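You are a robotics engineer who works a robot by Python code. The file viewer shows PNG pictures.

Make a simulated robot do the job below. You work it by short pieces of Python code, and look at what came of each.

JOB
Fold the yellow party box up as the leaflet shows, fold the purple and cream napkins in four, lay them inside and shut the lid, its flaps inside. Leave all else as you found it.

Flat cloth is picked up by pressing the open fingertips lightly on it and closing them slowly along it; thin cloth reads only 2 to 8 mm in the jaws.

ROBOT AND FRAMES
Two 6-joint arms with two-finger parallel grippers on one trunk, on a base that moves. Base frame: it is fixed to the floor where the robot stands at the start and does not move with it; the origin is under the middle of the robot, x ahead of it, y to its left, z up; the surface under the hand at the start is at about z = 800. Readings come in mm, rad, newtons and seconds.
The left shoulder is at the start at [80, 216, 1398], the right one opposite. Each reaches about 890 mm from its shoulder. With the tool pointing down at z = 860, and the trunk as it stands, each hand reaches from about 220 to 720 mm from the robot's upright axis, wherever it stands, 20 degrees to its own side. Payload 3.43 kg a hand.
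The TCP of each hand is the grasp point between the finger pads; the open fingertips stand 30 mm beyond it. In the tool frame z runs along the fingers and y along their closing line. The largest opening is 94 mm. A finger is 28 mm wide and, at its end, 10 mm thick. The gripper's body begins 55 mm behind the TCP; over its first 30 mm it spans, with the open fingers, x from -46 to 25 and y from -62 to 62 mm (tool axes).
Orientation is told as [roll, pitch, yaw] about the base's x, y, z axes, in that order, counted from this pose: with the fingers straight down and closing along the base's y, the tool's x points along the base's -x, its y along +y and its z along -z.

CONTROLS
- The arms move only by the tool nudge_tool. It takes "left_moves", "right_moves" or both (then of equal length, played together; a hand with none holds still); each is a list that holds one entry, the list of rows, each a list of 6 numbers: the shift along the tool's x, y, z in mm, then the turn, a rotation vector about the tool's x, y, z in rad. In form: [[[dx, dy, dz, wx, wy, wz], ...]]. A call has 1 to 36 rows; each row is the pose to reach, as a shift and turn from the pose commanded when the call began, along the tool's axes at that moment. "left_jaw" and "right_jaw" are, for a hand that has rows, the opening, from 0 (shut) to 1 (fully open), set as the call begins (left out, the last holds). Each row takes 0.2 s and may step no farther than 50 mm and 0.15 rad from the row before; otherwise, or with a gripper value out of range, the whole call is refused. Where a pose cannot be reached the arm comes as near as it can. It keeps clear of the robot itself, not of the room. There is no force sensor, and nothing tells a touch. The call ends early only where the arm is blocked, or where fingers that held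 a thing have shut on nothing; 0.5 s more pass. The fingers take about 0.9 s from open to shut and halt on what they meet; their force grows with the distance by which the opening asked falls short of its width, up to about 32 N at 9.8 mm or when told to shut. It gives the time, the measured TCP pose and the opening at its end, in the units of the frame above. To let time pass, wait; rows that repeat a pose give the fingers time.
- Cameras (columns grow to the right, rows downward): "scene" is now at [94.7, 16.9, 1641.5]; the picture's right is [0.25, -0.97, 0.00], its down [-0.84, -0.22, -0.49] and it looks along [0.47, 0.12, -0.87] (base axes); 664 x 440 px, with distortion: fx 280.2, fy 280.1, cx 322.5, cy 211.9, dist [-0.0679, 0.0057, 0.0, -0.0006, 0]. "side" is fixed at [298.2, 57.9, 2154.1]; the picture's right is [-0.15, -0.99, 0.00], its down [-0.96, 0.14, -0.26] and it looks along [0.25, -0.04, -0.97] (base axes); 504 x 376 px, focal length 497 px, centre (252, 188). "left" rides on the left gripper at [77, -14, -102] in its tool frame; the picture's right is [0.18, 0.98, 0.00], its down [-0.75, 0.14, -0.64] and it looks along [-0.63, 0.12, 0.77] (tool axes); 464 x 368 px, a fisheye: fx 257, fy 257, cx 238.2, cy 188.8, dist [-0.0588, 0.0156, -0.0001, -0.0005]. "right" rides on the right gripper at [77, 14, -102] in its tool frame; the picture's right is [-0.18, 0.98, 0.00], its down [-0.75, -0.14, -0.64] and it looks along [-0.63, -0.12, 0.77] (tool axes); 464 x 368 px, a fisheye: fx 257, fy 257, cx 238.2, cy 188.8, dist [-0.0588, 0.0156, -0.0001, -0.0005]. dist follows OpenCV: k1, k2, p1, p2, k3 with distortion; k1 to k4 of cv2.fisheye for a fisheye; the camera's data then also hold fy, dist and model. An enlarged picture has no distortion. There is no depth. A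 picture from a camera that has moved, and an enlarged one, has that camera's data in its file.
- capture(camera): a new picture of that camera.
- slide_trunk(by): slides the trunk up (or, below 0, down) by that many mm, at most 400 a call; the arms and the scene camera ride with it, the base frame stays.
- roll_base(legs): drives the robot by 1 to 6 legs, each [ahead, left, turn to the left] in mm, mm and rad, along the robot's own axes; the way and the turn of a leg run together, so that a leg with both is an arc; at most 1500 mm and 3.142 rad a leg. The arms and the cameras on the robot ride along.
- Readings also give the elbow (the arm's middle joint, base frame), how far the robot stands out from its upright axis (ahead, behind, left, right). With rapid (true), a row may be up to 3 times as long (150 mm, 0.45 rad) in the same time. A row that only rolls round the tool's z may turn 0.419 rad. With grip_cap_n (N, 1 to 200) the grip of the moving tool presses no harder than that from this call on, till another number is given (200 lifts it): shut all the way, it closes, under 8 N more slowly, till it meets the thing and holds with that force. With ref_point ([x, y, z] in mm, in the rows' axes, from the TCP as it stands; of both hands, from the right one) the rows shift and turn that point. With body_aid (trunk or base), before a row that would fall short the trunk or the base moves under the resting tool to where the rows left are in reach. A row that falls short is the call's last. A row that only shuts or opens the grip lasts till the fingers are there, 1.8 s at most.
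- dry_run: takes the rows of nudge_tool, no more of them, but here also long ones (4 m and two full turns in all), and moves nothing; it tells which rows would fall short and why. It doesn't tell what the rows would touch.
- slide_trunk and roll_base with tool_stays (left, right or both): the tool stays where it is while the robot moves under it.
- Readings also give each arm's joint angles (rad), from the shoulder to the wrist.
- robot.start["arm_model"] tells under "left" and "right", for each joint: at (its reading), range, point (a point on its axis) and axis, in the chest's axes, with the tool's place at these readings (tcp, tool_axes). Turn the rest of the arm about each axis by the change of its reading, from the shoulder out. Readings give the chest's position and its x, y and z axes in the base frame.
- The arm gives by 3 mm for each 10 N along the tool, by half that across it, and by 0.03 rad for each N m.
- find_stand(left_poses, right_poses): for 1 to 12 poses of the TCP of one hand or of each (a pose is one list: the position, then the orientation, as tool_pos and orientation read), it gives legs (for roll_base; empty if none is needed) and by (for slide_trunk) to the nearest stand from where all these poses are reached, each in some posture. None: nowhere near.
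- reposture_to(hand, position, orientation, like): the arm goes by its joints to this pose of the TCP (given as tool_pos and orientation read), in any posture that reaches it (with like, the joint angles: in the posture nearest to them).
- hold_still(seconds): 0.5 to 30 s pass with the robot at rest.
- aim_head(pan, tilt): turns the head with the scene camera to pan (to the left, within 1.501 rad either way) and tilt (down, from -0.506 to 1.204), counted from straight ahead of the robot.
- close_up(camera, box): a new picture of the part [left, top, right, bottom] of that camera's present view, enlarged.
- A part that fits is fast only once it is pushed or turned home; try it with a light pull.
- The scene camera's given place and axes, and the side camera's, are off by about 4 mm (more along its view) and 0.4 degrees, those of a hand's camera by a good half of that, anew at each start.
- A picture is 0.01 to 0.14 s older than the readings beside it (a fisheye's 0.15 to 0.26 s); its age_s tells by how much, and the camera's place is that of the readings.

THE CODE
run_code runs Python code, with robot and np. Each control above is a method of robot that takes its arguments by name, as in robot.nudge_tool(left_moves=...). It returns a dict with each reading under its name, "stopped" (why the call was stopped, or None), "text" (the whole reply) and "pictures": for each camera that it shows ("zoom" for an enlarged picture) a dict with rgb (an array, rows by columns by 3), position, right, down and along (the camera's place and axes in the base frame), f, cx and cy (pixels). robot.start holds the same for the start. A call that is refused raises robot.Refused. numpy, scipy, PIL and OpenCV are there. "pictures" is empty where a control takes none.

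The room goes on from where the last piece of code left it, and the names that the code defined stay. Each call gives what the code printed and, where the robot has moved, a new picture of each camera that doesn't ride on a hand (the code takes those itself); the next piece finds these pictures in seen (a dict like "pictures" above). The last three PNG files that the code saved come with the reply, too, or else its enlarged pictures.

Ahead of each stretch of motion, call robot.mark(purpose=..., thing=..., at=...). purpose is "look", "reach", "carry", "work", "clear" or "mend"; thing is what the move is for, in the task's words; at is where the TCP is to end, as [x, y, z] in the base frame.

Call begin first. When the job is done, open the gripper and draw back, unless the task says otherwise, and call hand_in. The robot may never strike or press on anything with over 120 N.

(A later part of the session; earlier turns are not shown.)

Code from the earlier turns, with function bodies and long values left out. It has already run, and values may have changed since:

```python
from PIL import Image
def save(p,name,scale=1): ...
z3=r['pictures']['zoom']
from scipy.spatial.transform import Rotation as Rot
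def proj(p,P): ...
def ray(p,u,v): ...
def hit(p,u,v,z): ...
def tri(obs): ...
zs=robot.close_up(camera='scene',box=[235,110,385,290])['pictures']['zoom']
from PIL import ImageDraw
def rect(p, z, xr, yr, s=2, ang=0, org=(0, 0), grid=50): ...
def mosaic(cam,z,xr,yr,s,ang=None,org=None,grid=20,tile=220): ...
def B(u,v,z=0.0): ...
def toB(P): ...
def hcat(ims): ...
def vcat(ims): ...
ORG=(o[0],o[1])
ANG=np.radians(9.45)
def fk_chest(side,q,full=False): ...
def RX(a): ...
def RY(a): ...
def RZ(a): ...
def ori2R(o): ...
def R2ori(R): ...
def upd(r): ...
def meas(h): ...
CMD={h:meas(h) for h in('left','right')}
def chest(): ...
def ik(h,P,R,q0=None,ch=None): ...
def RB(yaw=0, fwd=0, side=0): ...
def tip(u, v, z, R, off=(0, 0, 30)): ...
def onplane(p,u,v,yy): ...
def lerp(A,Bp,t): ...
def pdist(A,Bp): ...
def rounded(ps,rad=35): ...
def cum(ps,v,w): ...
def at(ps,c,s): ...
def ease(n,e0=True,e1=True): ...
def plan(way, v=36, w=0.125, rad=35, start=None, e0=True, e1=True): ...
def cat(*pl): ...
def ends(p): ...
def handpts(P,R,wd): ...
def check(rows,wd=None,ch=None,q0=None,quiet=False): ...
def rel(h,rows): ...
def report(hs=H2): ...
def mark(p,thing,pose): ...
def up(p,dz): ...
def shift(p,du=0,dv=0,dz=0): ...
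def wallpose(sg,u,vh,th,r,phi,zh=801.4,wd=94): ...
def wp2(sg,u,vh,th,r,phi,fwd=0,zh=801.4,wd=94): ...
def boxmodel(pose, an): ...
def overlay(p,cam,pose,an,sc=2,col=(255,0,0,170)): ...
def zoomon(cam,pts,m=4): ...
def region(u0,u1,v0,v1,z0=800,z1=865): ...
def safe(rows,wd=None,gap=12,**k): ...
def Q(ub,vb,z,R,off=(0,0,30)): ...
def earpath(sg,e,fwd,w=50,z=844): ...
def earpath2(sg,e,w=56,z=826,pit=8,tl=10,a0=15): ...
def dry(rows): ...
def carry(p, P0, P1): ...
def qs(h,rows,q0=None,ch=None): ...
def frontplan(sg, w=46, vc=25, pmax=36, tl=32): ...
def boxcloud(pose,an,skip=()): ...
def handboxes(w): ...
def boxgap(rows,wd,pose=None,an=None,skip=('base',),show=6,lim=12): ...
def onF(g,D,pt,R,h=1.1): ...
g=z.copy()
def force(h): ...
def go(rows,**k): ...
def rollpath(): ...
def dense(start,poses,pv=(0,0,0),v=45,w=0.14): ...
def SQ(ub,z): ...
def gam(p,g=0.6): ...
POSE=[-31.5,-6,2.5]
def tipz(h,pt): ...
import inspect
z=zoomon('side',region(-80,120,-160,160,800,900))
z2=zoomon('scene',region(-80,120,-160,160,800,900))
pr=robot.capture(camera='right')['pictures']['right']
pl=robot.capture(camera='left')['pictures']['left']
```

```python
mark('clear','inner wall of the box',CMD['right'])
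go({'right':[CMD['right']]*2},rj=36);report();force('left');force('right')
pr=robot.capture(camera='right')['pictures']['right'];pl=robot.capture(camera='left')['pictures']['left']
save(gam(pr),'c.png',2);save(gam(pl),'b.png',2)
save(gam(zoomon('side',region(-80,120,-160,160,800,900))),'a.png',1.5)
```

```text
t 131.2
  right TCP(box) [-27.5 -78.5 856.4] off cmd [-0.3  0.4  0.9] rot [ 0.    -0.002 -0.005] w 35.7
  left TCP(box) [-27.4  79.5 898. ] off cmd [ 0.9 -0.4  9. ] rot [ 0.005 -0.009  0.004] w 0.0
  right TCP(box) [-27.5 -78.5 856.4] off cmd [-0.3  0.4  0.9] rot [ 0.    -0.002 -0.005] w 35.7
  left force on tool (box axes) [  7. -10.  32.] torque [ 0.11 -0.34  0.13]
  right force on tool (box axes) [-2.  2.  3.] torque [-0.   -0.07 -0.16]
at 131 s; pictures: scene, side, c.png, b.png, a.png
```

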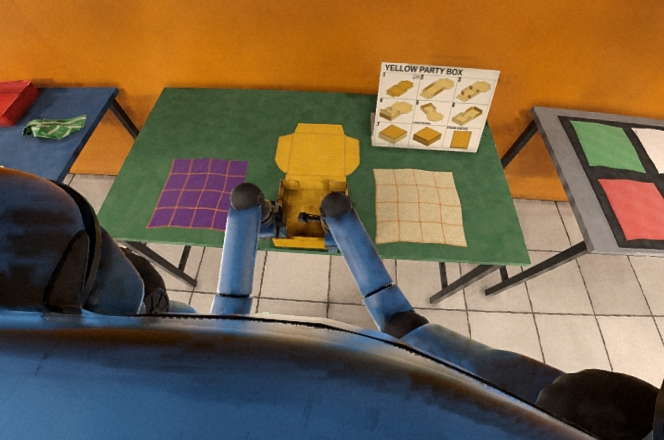

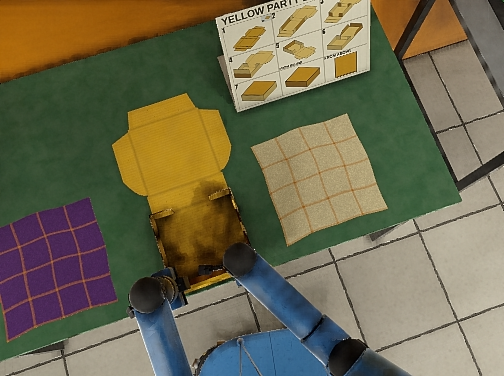

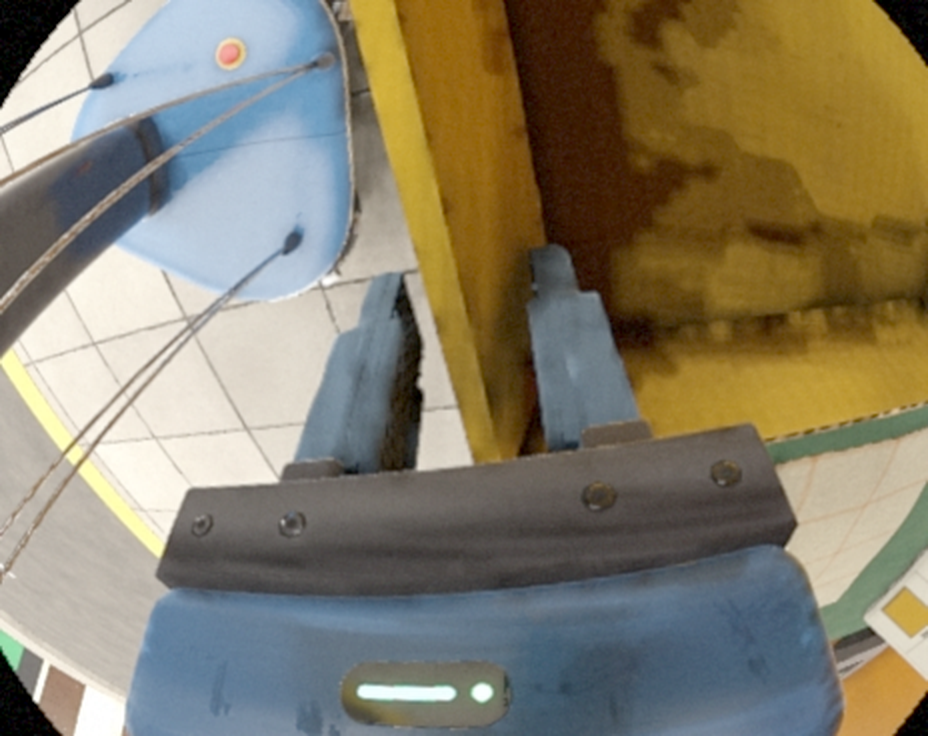

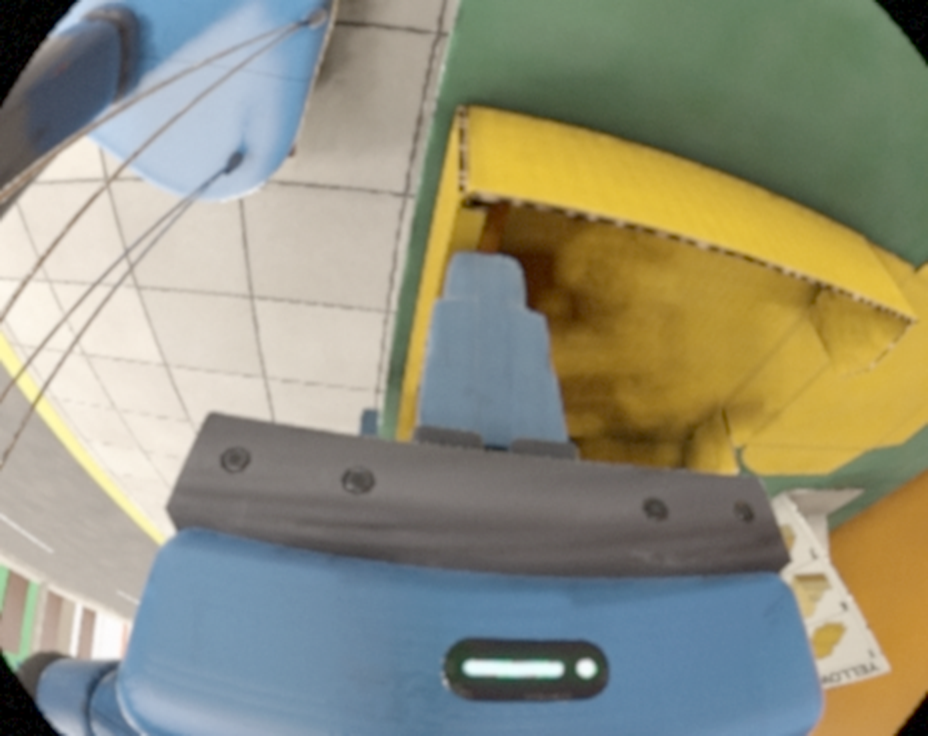

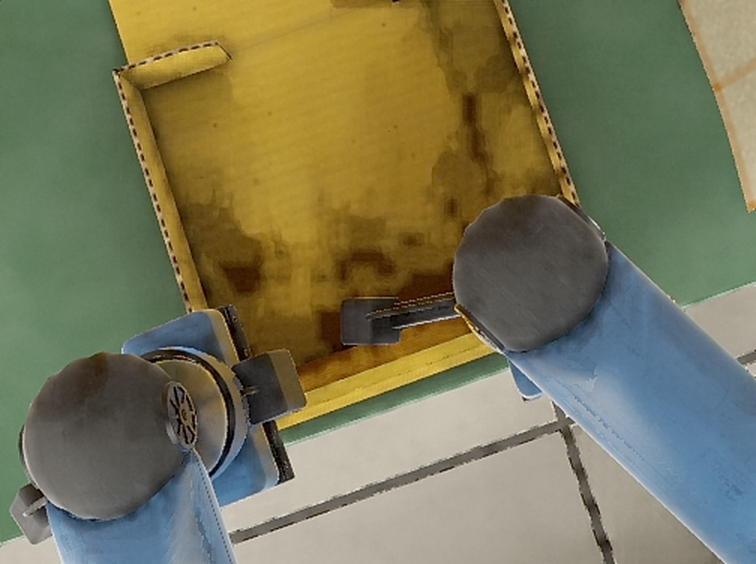

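```python
def toQ(P):
    b=toB(P);a=np.radians(POSE[2]);c,s=np.cos(a),np.sin(a);d=b[:2]-np.array(POSE[:2]);return np.array([c*d[0]+s*d[1],-s*d[0]+c*d[1],b[2]])
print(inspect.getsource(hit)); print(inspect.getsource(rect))
for px in [(353,5),(398,5),(402,200),(432,200),(450,370),(473,370),(475,460),(500,460)]:
    print(px,toQ(hit(pr,px[0]/2,px[1]/2,865.5)).round(1))
print(toQ(pr['position']),toQ(pl['position']))
zr=robot.close_up(camera='right',box=[150,0,330,240])['pictures']['zoom'];save(gam(zr),'a.png',1.6)
zl=robot.close_up(camera='left',box=[200,40,300,140])['pictures']['zoom'];save(gam(zl),'b.png',1.6)
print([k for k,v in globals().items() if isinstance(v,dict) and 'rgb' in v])
import glob;print(glob.glob('*.png'))
```

```text
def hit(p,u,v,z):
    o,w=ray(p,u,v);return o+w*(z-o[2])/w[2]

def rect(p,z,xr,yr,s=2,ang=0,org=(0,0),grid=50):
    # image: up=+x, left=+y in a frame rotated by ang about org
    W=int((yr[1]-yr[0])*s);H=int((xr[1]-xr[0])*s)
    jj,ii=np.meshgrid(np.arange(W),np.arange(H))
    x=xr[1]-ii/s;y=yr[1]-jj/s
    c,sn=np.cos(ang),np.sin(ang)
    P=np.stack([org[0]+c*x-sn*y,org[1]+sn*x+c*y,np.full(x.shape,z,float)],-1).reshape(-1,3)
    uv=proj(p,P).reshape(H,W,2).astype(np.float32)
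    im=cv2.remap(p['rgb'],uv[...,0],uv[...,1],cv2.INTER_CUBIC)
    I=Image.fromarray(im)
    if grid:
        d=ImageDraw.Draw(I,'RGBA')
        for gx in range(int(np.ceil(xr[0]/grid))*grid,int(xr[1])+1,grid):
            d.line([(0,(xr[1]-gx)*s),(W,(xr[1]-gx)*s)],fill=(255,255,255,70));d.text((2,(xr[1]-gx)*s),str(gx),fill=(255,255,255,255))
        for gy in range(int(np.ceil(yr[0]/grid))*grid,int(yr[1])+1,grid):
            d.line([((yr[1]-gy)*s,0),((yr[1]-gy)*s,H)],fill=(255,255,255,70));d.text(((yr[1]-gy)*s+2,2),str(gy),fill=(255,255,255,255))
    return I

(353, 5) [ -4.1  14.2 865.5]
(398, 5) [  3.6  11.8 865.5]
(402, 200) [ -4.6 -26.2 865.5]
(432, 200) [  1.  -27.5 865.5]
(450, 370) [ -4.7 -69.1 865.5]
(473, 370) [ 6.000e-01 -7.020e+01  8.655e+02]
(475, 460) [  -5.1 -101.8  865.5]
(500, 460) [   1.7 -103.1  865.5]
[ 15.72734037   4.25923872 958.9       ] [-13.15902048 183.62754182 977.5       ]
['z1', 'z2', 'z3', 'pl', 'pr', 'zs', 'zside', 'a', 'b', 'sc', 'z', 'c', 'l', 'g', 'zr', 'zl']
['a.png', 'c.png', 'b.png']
at 131 s; pictures: a.png, b.png
```

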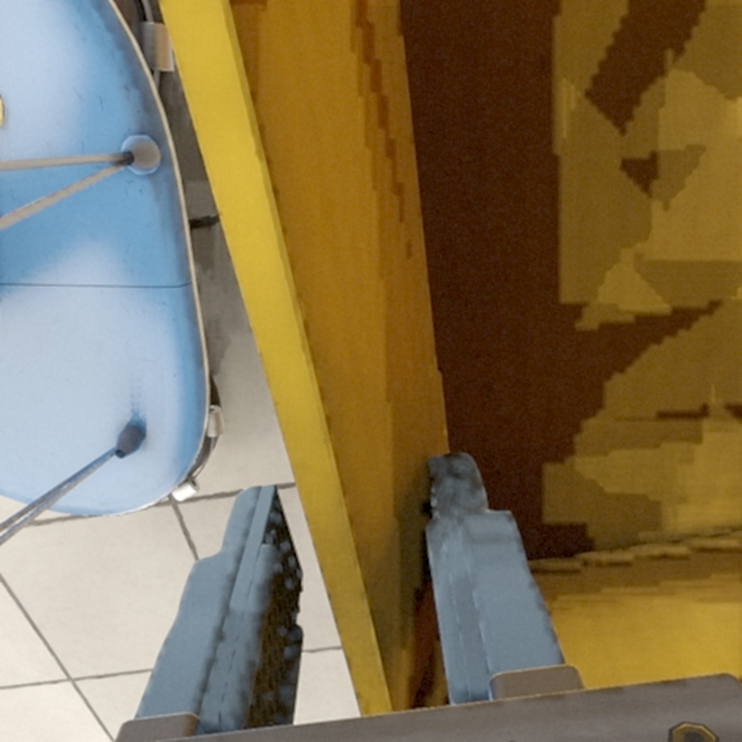

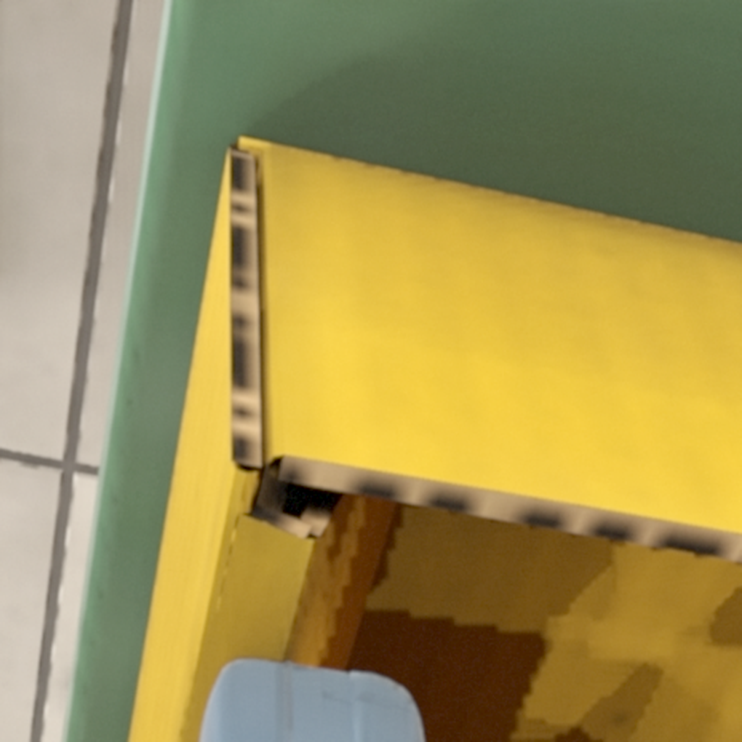

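```python
ims=[]
for k in ['z1','z2','z3','zs','zside','a','b','sc','c','l','g']:
    p=globals()[k];I=Image.fromarray(p['rgb']);I=I.resize((330,int(330*I.height/I.width)));ImageDraw.Draw(I).text((3,3),k,fill=(255,255,255));ims.append(I)
vcat([hcat(ims[:4]),hcat(ims[4:8]),hcat(ims[8:])]).save('a.png')
zz=robot.close_up(camera='side',box=[225,0,375,112])['pictures']['zoom'];save(zz,'b.png',2)
zz=robot.close_up(camera='scene',box=[370,60,502,152])['pictures']['zoom'];save(zz,'c.png',1.8)
```

```text
at 131 s; pictures: a.png, b.png, c.png
```

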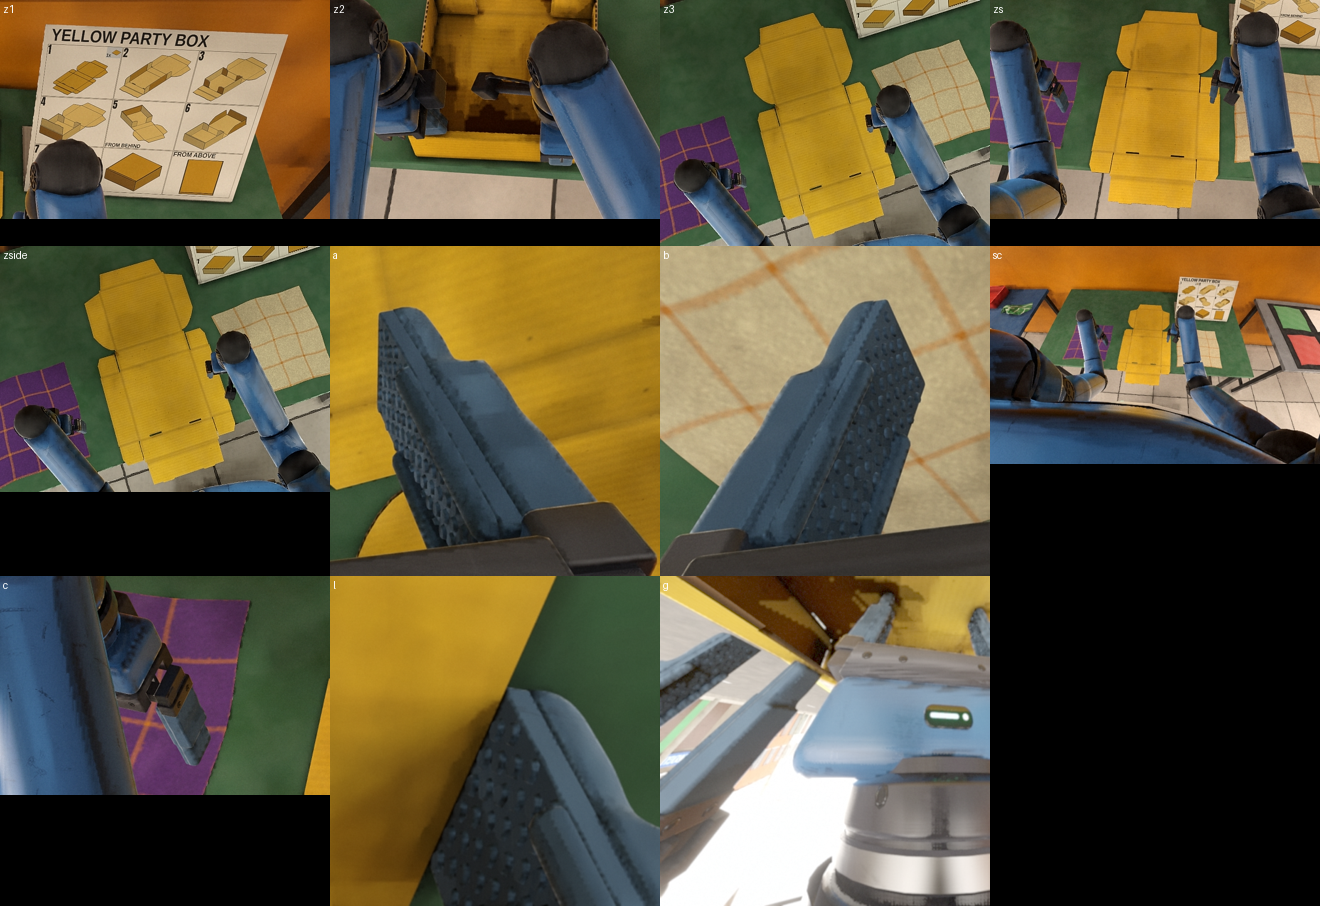

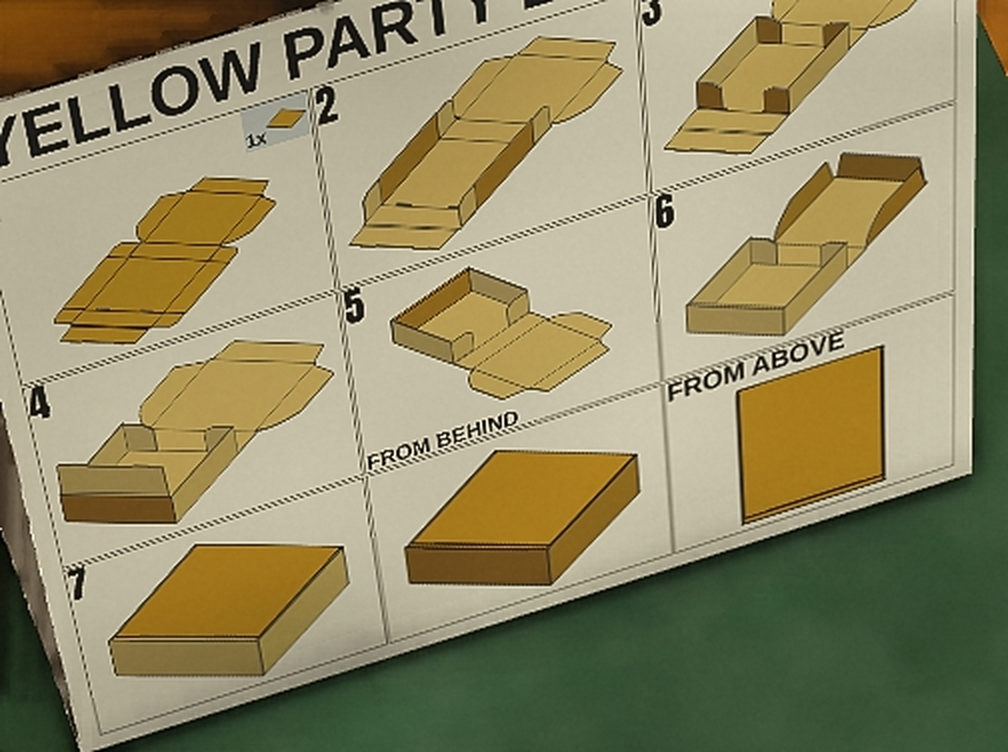

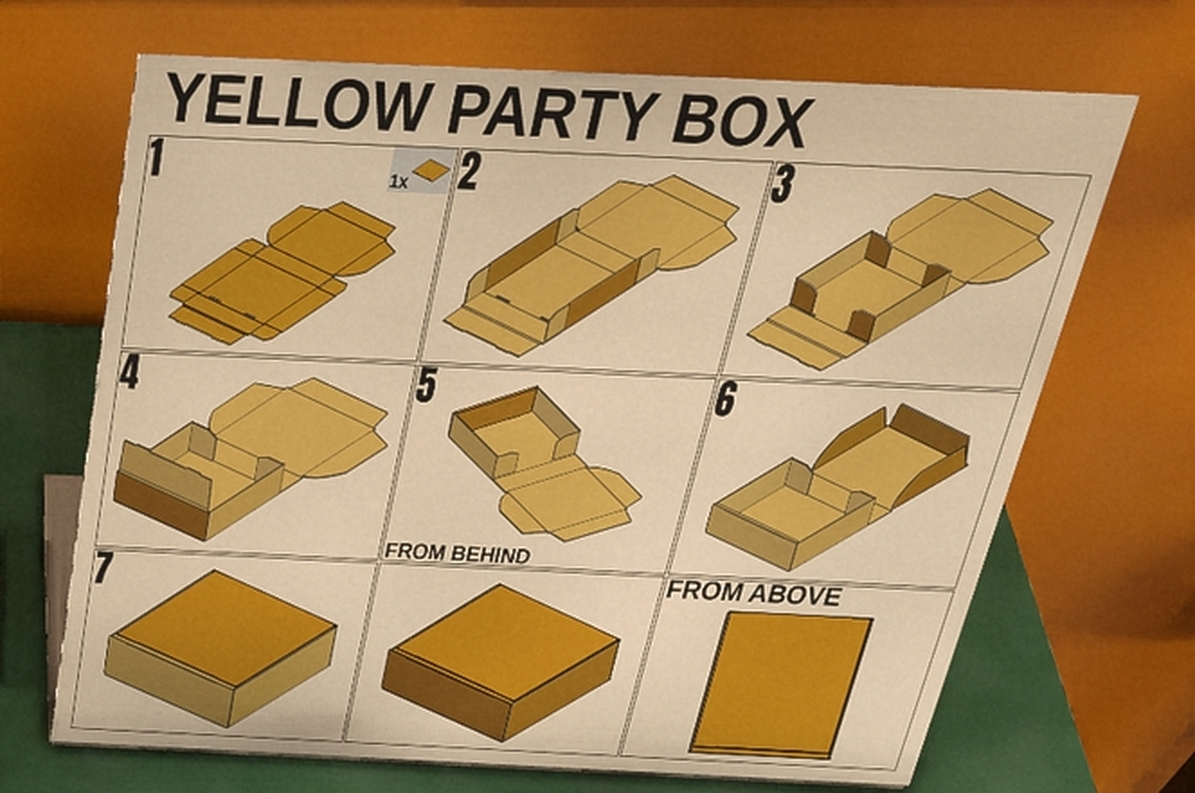

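```python
a1=rect(zs,802.5,(-200,20),(-190,190),3.4,ANG,ORG,20);a2=rect(z3,802.5,(-200,20),(-190,190),3.4,ANG,ORG,20)
a1=rect(zs,802.5,(-150,40),(-120,120),5.4,ANG,ORG,0);a2=rect(z3,802.5,(-150,40),(-120,120),5.4,ANG,ORG,0)
a1.save('a.png');a2.save('b.png')
save(g,'c.png',2)
```

```text
at 131 s; pictures: a.png, b.png, c.png
```

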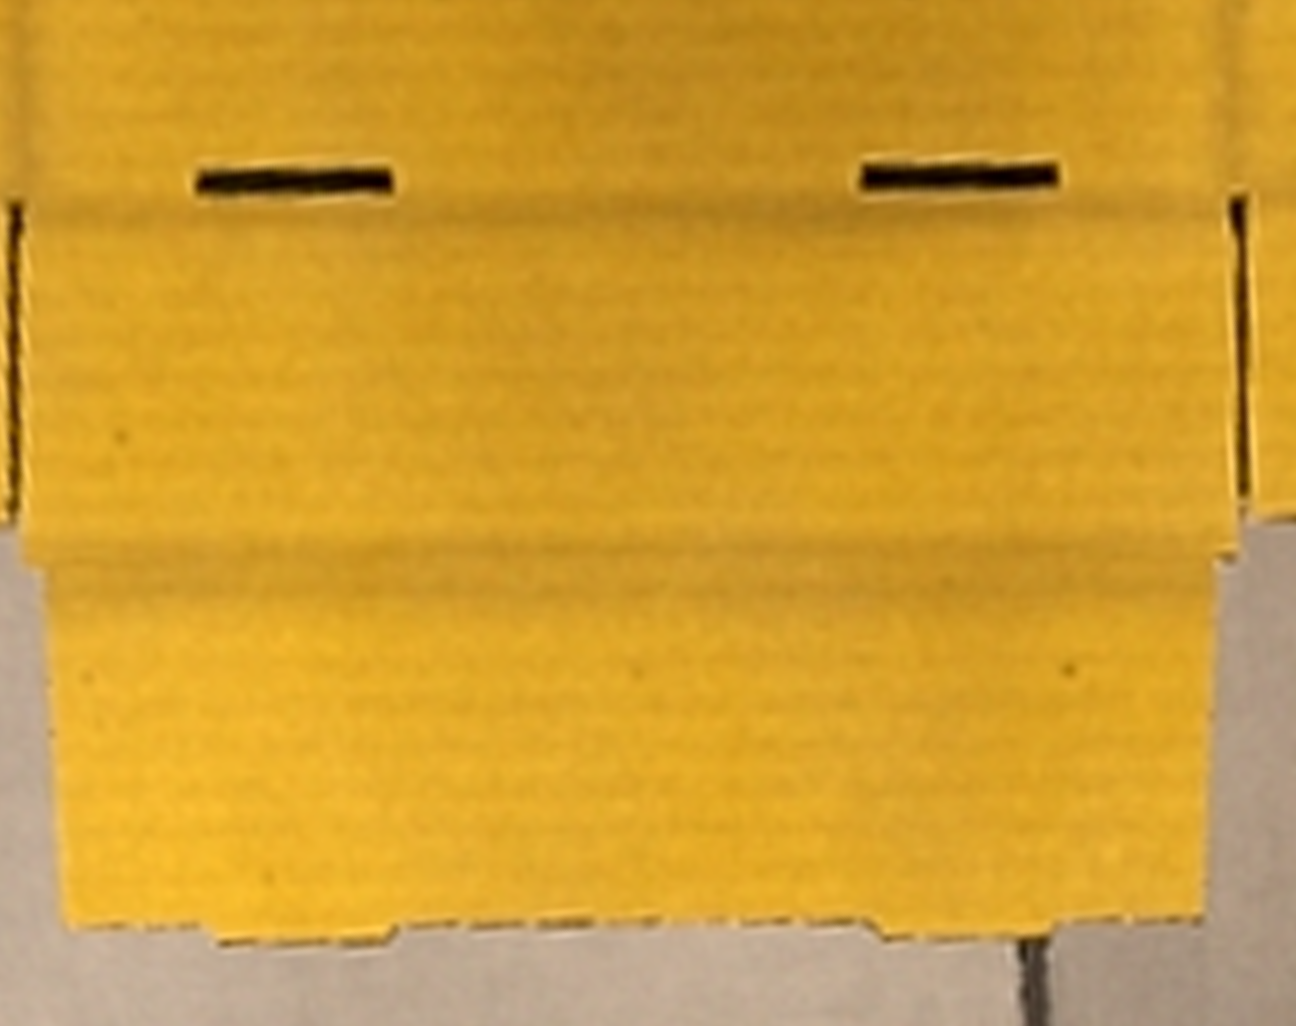

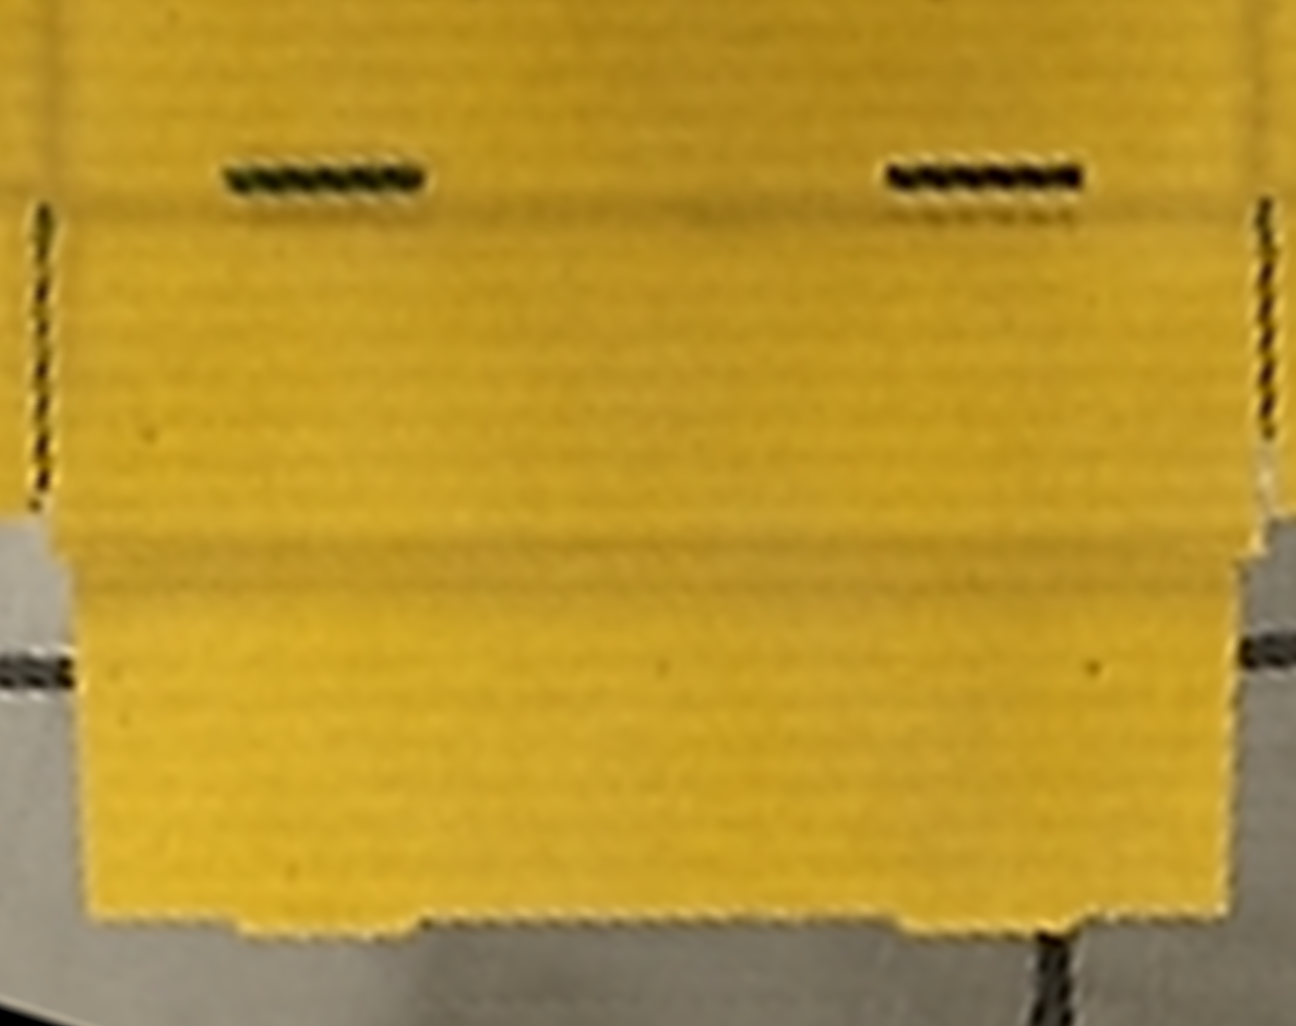

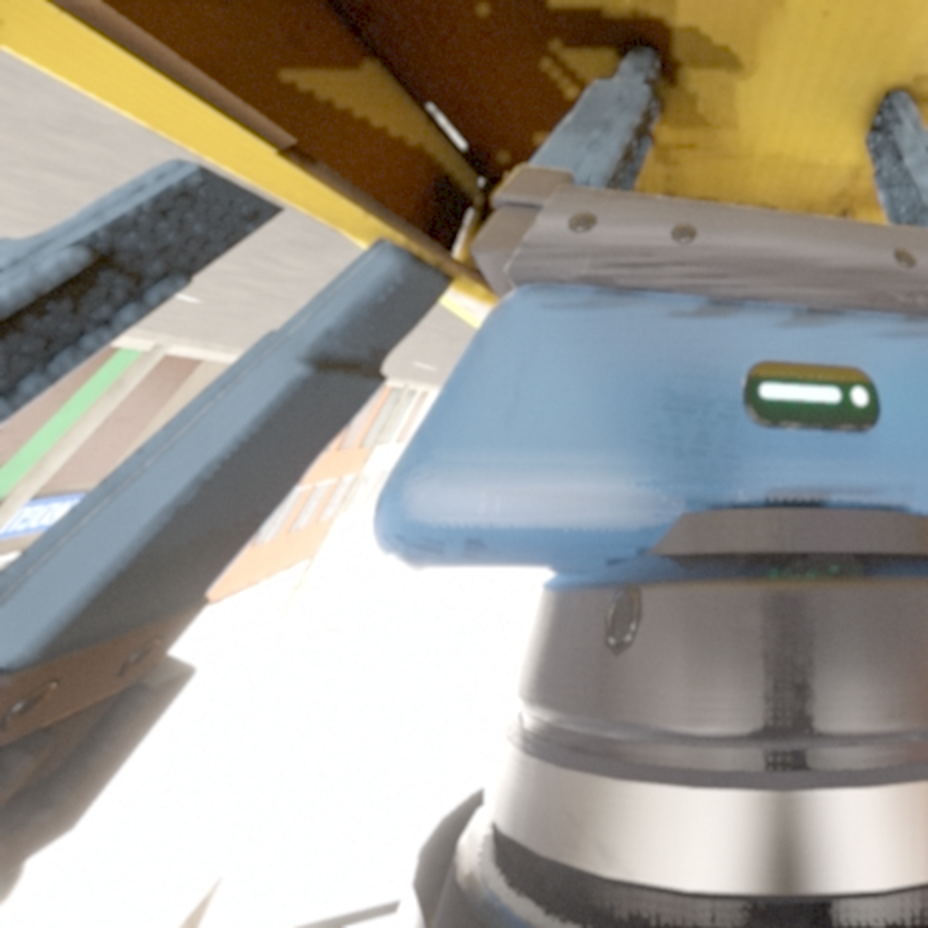

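```python
def hitv(p,x,y,vb):
    o,w=ray(p,x,y);a=toQ(o);b=toQ(o+w*100);t=(vb-a[1])/(b[1]-a[1]);return a+(b-a)*t
def hitu(p,x,y,ub):
    o,w=ray(p,x,y);a=toQ(o);b=toQ(o+w*100);t=(ub-a[0])/(b[0]-a[0]);return a+(b-a)*t
np.set_printoptions(suppress=True)
print('foot when clamped');
for px in [(435,5),(455,100),(472,200),(485,270)]:print(px,toQ(hit(pr,px[0]/2,px[1]/2,802.5)).round(1))
print('left cam, plane vb=113')
for nm,px in dict(F_bot_out=(230,150),F_bot_in=(256,152),F_top_out=(233,462),F_top_in=(262,467),L_bot_front=(240,137),L_bot_far=(742,240),L_top_front=(281,456),L_top_far=(742,534),br_out=(252,512),br_in=(312,537)).items():
    print(nm,[hitv(zl,px[0]/1.6,px[1]/1.6,v).round(1) for v in (110,113,116)])
print('foot now')
for px in [(401,5),(415,170),(432,350),(440,385),(447,450)]:print(px,[toQ(hit(zr,px[0]/1.6,px[1]/1.6,z_)).round(1) for z_ in (802.5,808)])
```

```text
foot when clamped
(435, 5) [  5.7  14.2 802.5]
(455, 100) [  5.2 -17.5 802.5]
(472, 200) [  3.6 -51.5 802.5]
(485, 270) [  3.  -77.8 802.5]
left cam, plane vb=113
F_bot_out [array([ -2.4, 110. , 808.1]), array([ -2.8, 113. , 815. ]), array([ -3.3, 116. , 821.9])]
F_bot_in [array([  0.4, 110. , 807.4]), array([ -0.1, 113. , 814.3]), array([ -0.7, 116. , 821.2])]
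F_top_out [array([ -1.7, 110. , 864.4]), array([ -2.1, 113. , 869. ]), array([ -2.6, 116. , 873.6])]
F_top_in [array([  0.8, 110. , 864.4]), array([  0.3, 113. , 869. ]), array([ -0.3, 116. , 873.6])]
L_bot_front [array([ -1.3, 110. , 804.6]), array([ -1.8, 113. , 811.7]), array([ -2.3, 116. , 818.7])]
L_bot_far [array([ 56.9, 110. , 804.9]), array([ 54. , 113. , 811.9]), array([ 51.1, 116. , 819. ])]
L_top_front [array([  2.5, 110. , 862.3]), array([  1.9, 113. , 867. ]), array([  1.2, 116. , 871.7])]
L_top_far [array([ 45. , 110. , 862.4]), array([ 42.6, 113. , 867.1]), array([ 40.2, 116. , 871.8])]
br_out [array([ -0. , 110. , 870.9]), array([ -0.6, 113. , 875.3]), array([ -1.1, 116. , 879.6])]
br_in [array([  4.9, 110. , 873. ]), array([  4.2, 113. , 877.2]), array([  3.5, 116. , 881.5])]
foot now
(401, 5) [array([ 25.2,  17. , 802.5]), array([ 24.8,  16.6, 808. ])]
(415, 170) [array([ 24.4,  -7.7, 802.5]), array([ 24.1,  -7.3, 808. ])]
(432, 350) [array([ 23.6, -44.2, 802.5]), array([ 23.3, -42.5, 808. ])]
(440, 385) [array([ 24.6, -53.2, 802.5]), array([ 24.3, -51.1, 808. ])]
(447, 450) [array([ 24.5, -71.2, 802.5]), array([ 24.2, -68.6, 808. ])]
at 131 s; pictures: none, as the robot has not moved
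```

```python
zl0=robot.close_up(camera='left',box=[215,85,275,140])['pictures']['zoom']
deep=shift(CMD['right'],0,0,-17)
mark('mend','inner wall of the box, foot toward the slots',deep)
go({'right':dense(CMD['right'],[deep],v=9)},rj=22)
lup=up(CMD['left'],14)
go({'left':[lup]*3,'right':[deep]*3},rj=0);force('right')
zl1=robot.close_up(camera='left',box=[215,85,275,140])['pictures']['zoom']
hcat([Image.fromarray(gam(zl0)['rgb']),Image.fromarray(gam(zl1)['rgb'])]).save('a.png')
zr=robot.close_up(camera='right',box=[150,0,330,240])['pictures']['zoom'];save(gam(zr,.45),'b.png',1.8)
```

```text
t 132.3
  right TCP(box) [-26.8 -78.5 840.6] off cmd [0.4 0.3 2.1] rot [ 0.003 -0.006 -0.006] w 22.2
t 133.2
  left TCP(box) [-28.9  79.8 903.7] off cmd [-0.6 -0.1  0.7] rot [0.001 0.001 0.002] w 0.0
  right TCP(box) [-26.8 -78.6 838.5] off cmd [0.5 0.2 0. ] rot [ 0.002  0.    -0.008] w 12.7
  right force on tool (box axes) [4. 1. 0.] torque [ 0.07 -0.   -0.26]
at 133 s; pictures: scene, side, a.png, b.png
```

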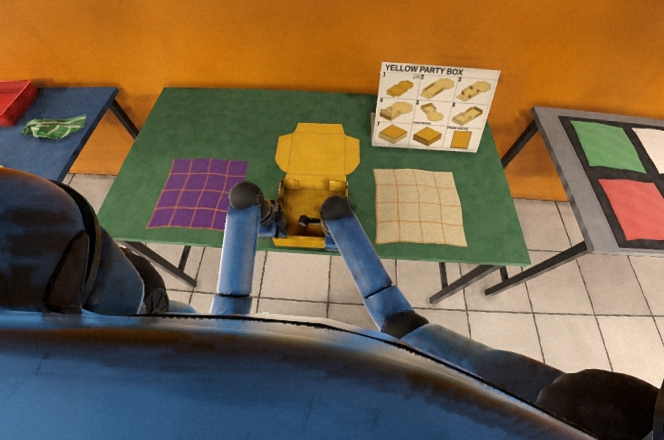

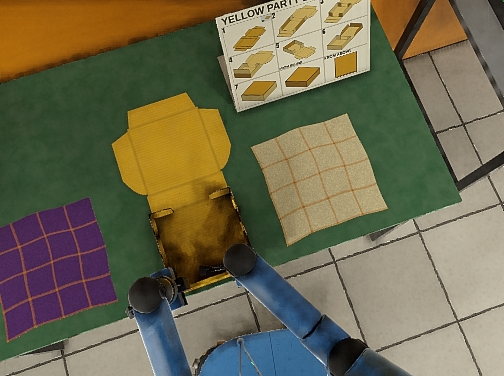

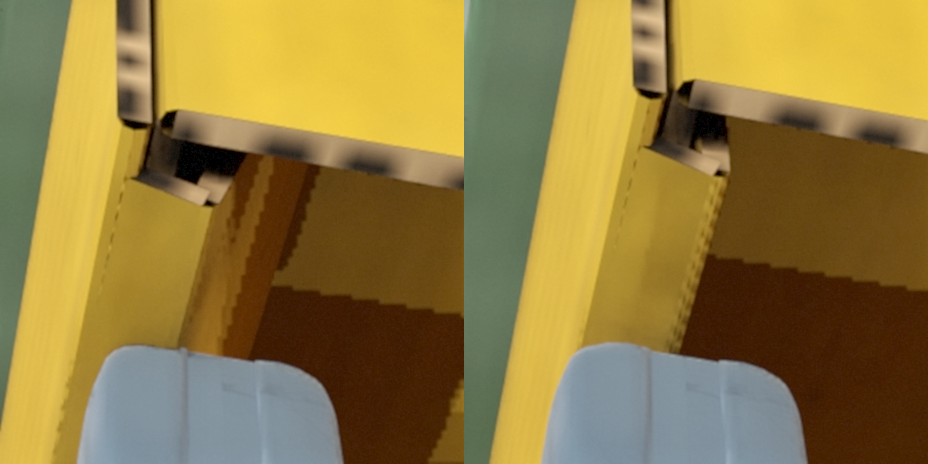

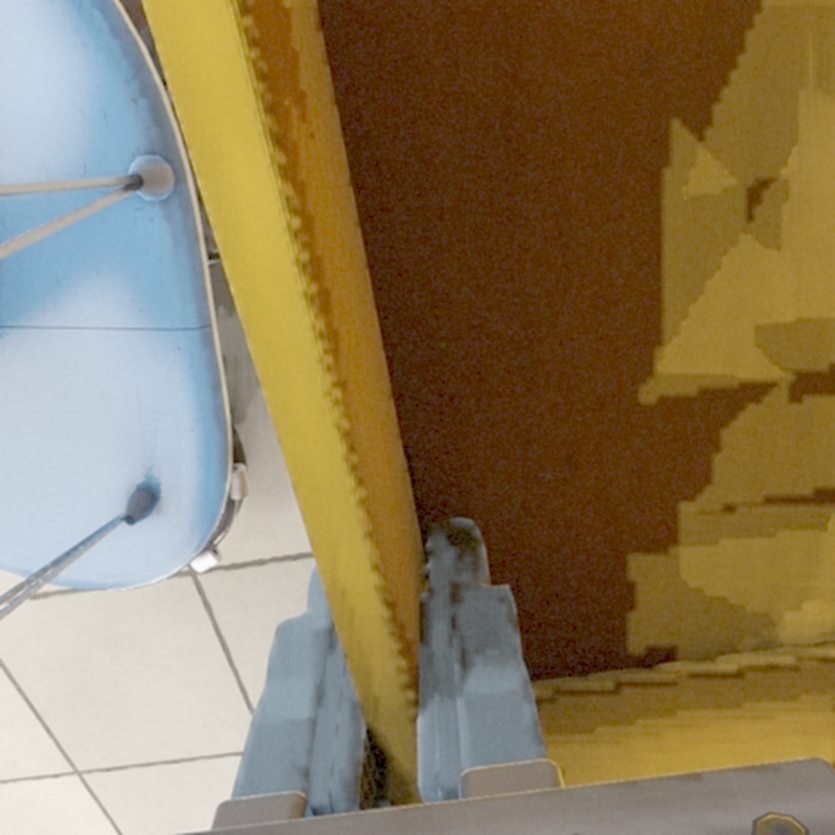

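```python
print('cam',toQ(zr['position']),'tcp',toQ(meas('right')[0]))
for nm,z_,L in [('foot',802.5,[(322,5),(355,200),(395,400),(420,525)]),('out',864,[(145,5),(215,265),(270,430),(330,610),(365,725)]),('in',866,[(245,5),(312,265),(356,450),(390,610),(415,720)])]:
    print(nm,[toQ(hit(zr,x/1.8,y/1.8,z_)).round(1).tolist() for x,y in L])
m=meas('right');I=Image.fromarray(gam(zr,.45)['rgb']).resize((int(464*2.4),int(464*2.4)),Image.LANCZOS);d=ImageDraw.Draw(I)
for sg in(-1,1):
    pts=np.array([m[0]+m[1]@np.array([14,sg*12.7/2,z_]) for z_ in np.linspace(-50,30,9)]);uv=(proj(zr,pts)+.5)*2.4
    d.line([tuple(x) for x in uv],fill=(255,0,0))
I.crop((300,600,800,1113)).resize((1000,1026)).save('a.png')
print('left: ',[hitv(zl1,x-464,y,v).round(1).tolist() for x,y,v in [(633,92,110),(668,95,110),(650,147,106.5),(720,174,106.5),(729,165,106.5),(725,115,106),(700,125,106),(693,81,111)]])
z6=robot.close_up(camera='right',box=[200,150,270,230])['pictures']['zoom'];save(gam(z6,.45),'b.png',2)
```

```text
cam [ 16.68496323   3.95434784 941.1       ] tcp [  1.56918784 -72.77871762 838.5       ]
foot [[6.7, 19.1, 802.5], [5.9, -4.1, 802.5], [5.8, -36.5, 802.5], [5.8, -63.6, 802.5]]
out [[-2.8, 15.1, 864.0], [-3.9, -2.9, 864.0], [-3.8, -19.0, 864.0], [-3.5, -43.5, 864.0], [-3.8, -64.9, 864.0]]
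in [[5.4, 13.3, 866.0], [5.6, -4.5, 866.0], [5.4, -22.4, 866.0], [4.7, -43.8, 866.0], [4.3, -63.6, 866.0]]
left:  [[0.4, 110.0, 865.5], [3.1, 110.0, 865.1], [2.4, 106.5, 866.8], [7.9, 106.5, 868.8], [8.6, 106.5, 867.4], [8.7, 106.0, 860.1], [6.6, 106.0, 862.1], [4.9, 111.0, 864.3]]
at 133 s; pictures: a.png, b.png
```

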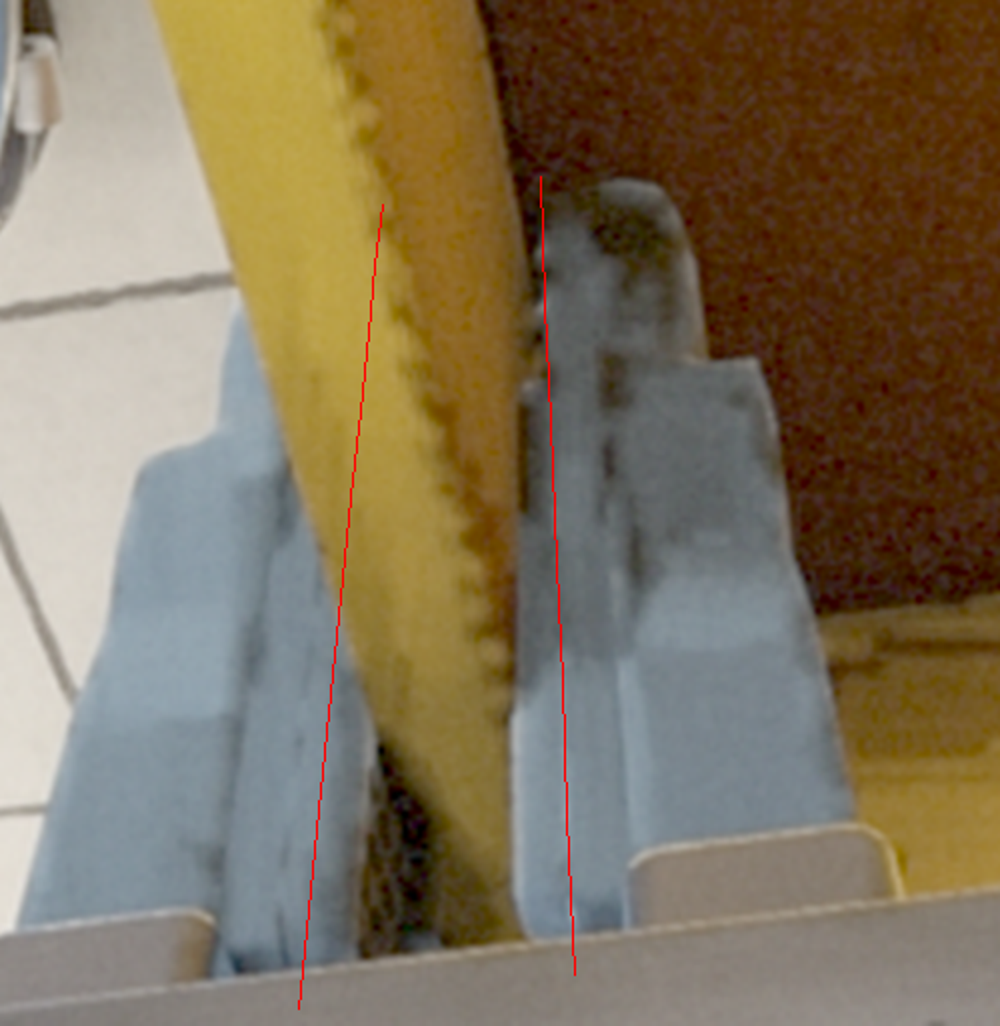

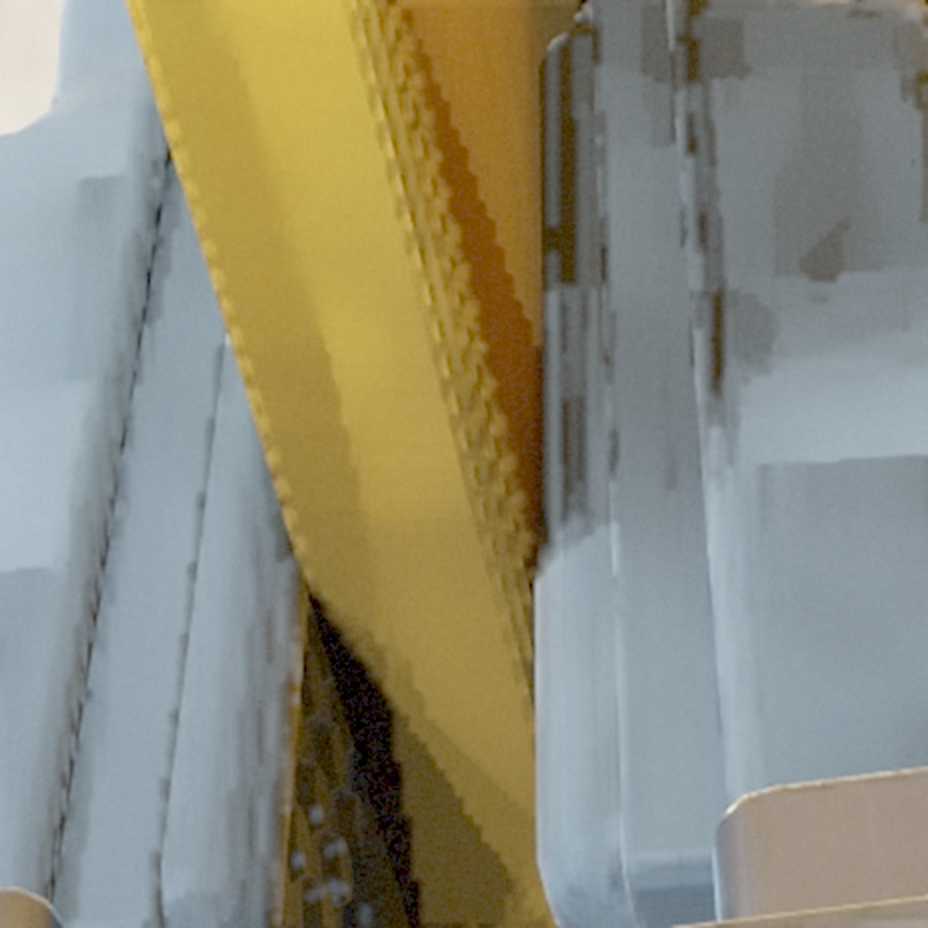

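```python
def rotabout(p,C,axis_box,deg):
    ax=RZ(np.degrees(ANG)+POSE[2])@np.array(axis_box,float);Rr=Rot.from_rotvec(ax*np.radians(deg)).as_matrix();return (Rr@(p[0]-C)+C,Rr@p[1])
C=CMD['right'][0]+np.array([0,0,27.])
tl=rotabout(CMD['right'],C,(0,1,0),5)
print(toQ(tl[0]+tl[1]@[0,0,30]),toQ(CMD['right'][0]+CMD['right'][1]@[0,0,30]))
rows={'right':[lerp(CMD['right'],tl,.5),tl]};safe(rows,{'left':0,'right':13})
mark('work','inner wall of the box, out against the ears',tl)
go(rows);force('right')
zl2=robot.close_up(camera='left',box=[215,85,275,140])['pictures']['zoom']
hcat([Image.fromarray(gam(zl1)['rgb']),Image.fromarray(gam(zl2)['rgb'])]).save('a.png')
zr=robot.close_up(camera='right',box=[150,0,330,240])['pictures']['zoom'];save(gam(zr,.45),'b.png',1.8)
```

```text
[ -3.92378206 -72.97914208 808.71690221] [  1.04409528 -72.97914208 808.5       ]
rows 2 hand gap 28@0 arm gap 92@1 {'right': ('err 0.0 margin 0.30 dq 0.03 zmin 807', [-0.67, 0.29, 0.0, 1.34, 0.04, -1.71, 2.03])}
t 133.9
  right TCP(box) [-27.8 -78.2 841.2] off cmd [1.8 0.8 2.6] rot [ 0.01  -0.037 -0.005] w 13.5
  right force on tool (box axes) [12.  5.  8.] torque [ 0.06 -1.28 -0.16]
at 134 s; pictures: scene, side, a.png, b.png
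```

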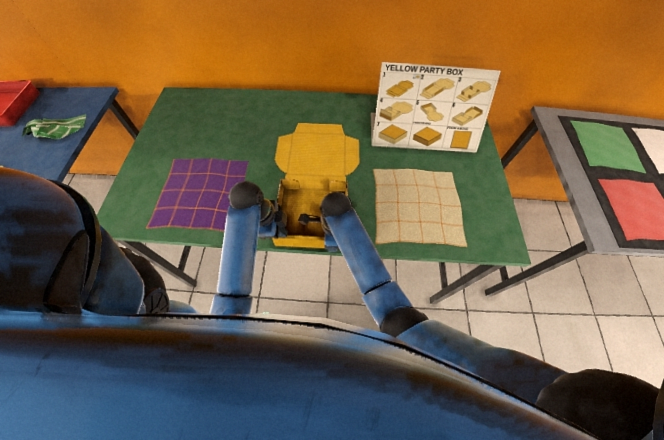

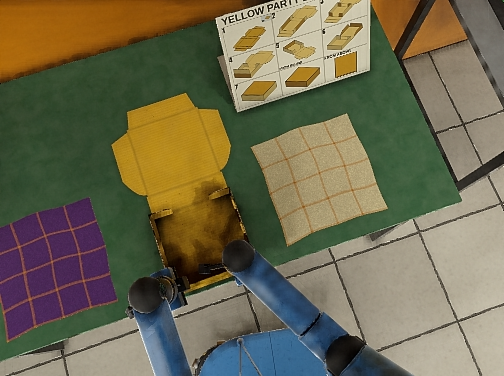

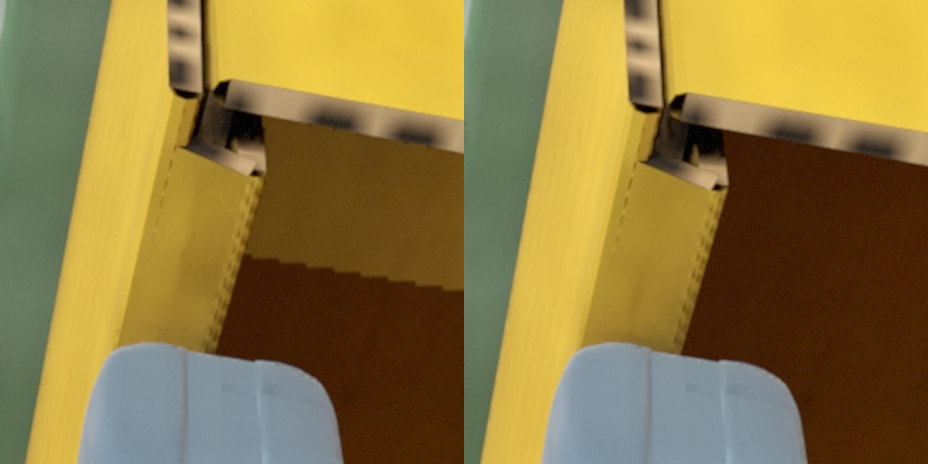

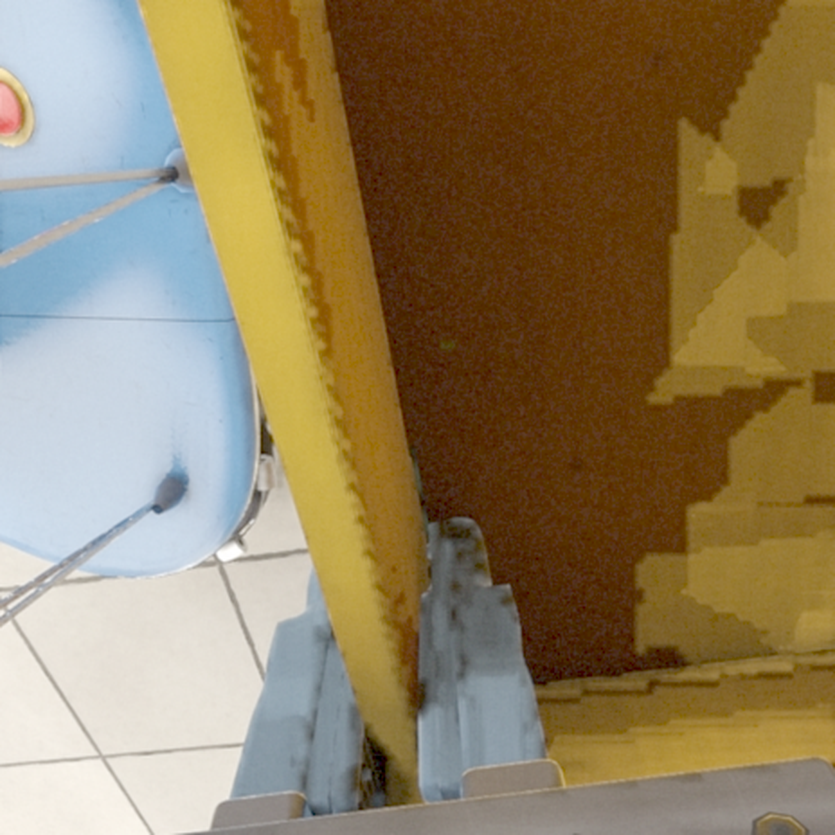

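```python
p2=up(CMD['left'],-17)
mark('work','top of the inner wall, tabs down into the slots',p2)
go({'left':[up(p2,8),p2,p2]});report(['right']);force('left');force('right');print(tipz('left',(14,0,30)))
zl3=robot.close_up(camera='left',box=[215,85,275,140])['pictures']['zoom']
hcat([Image.fromarray(gam(zl2)['rgb']),Image.fromarray(gam(zl3)['rgb'])]).save('a.png')
zr=robot.close_up(camera='right',box=[150,0,330,240])['pictures']['zoom'];save(gam(zr,.45),'b.png',1.8)
z6=robot.close_up(camera='right',box=[215,100,275,160])['pictures']['zoom'];save(gam(z6,.4),'c.png',1.8)
```

```text
t 134.6
  left TCP(box) [-30.   79.7 899.8] off cmd [-1.7 -0.1 13.8] rot [ 0.007 -0.007  0.003] w 0.0
  right TCP(box) [-30.1 -78.3 838.9] off cmd [-0.5  0.7  0.3] rot [ 0.003 -0.031 -0.008] w 14.1
  left force on tool (box axes) [ -9. -11.  49.] torque [ 0.18 -0.28  0.11]
  right force on tool (box axes) [-3.  5.  1.] torque [-0.1  -1.04 -0.26]
[-28.5  86.3 867.4]
at 135 s; pictures: scene, side, a.png, b.png, c.png
```

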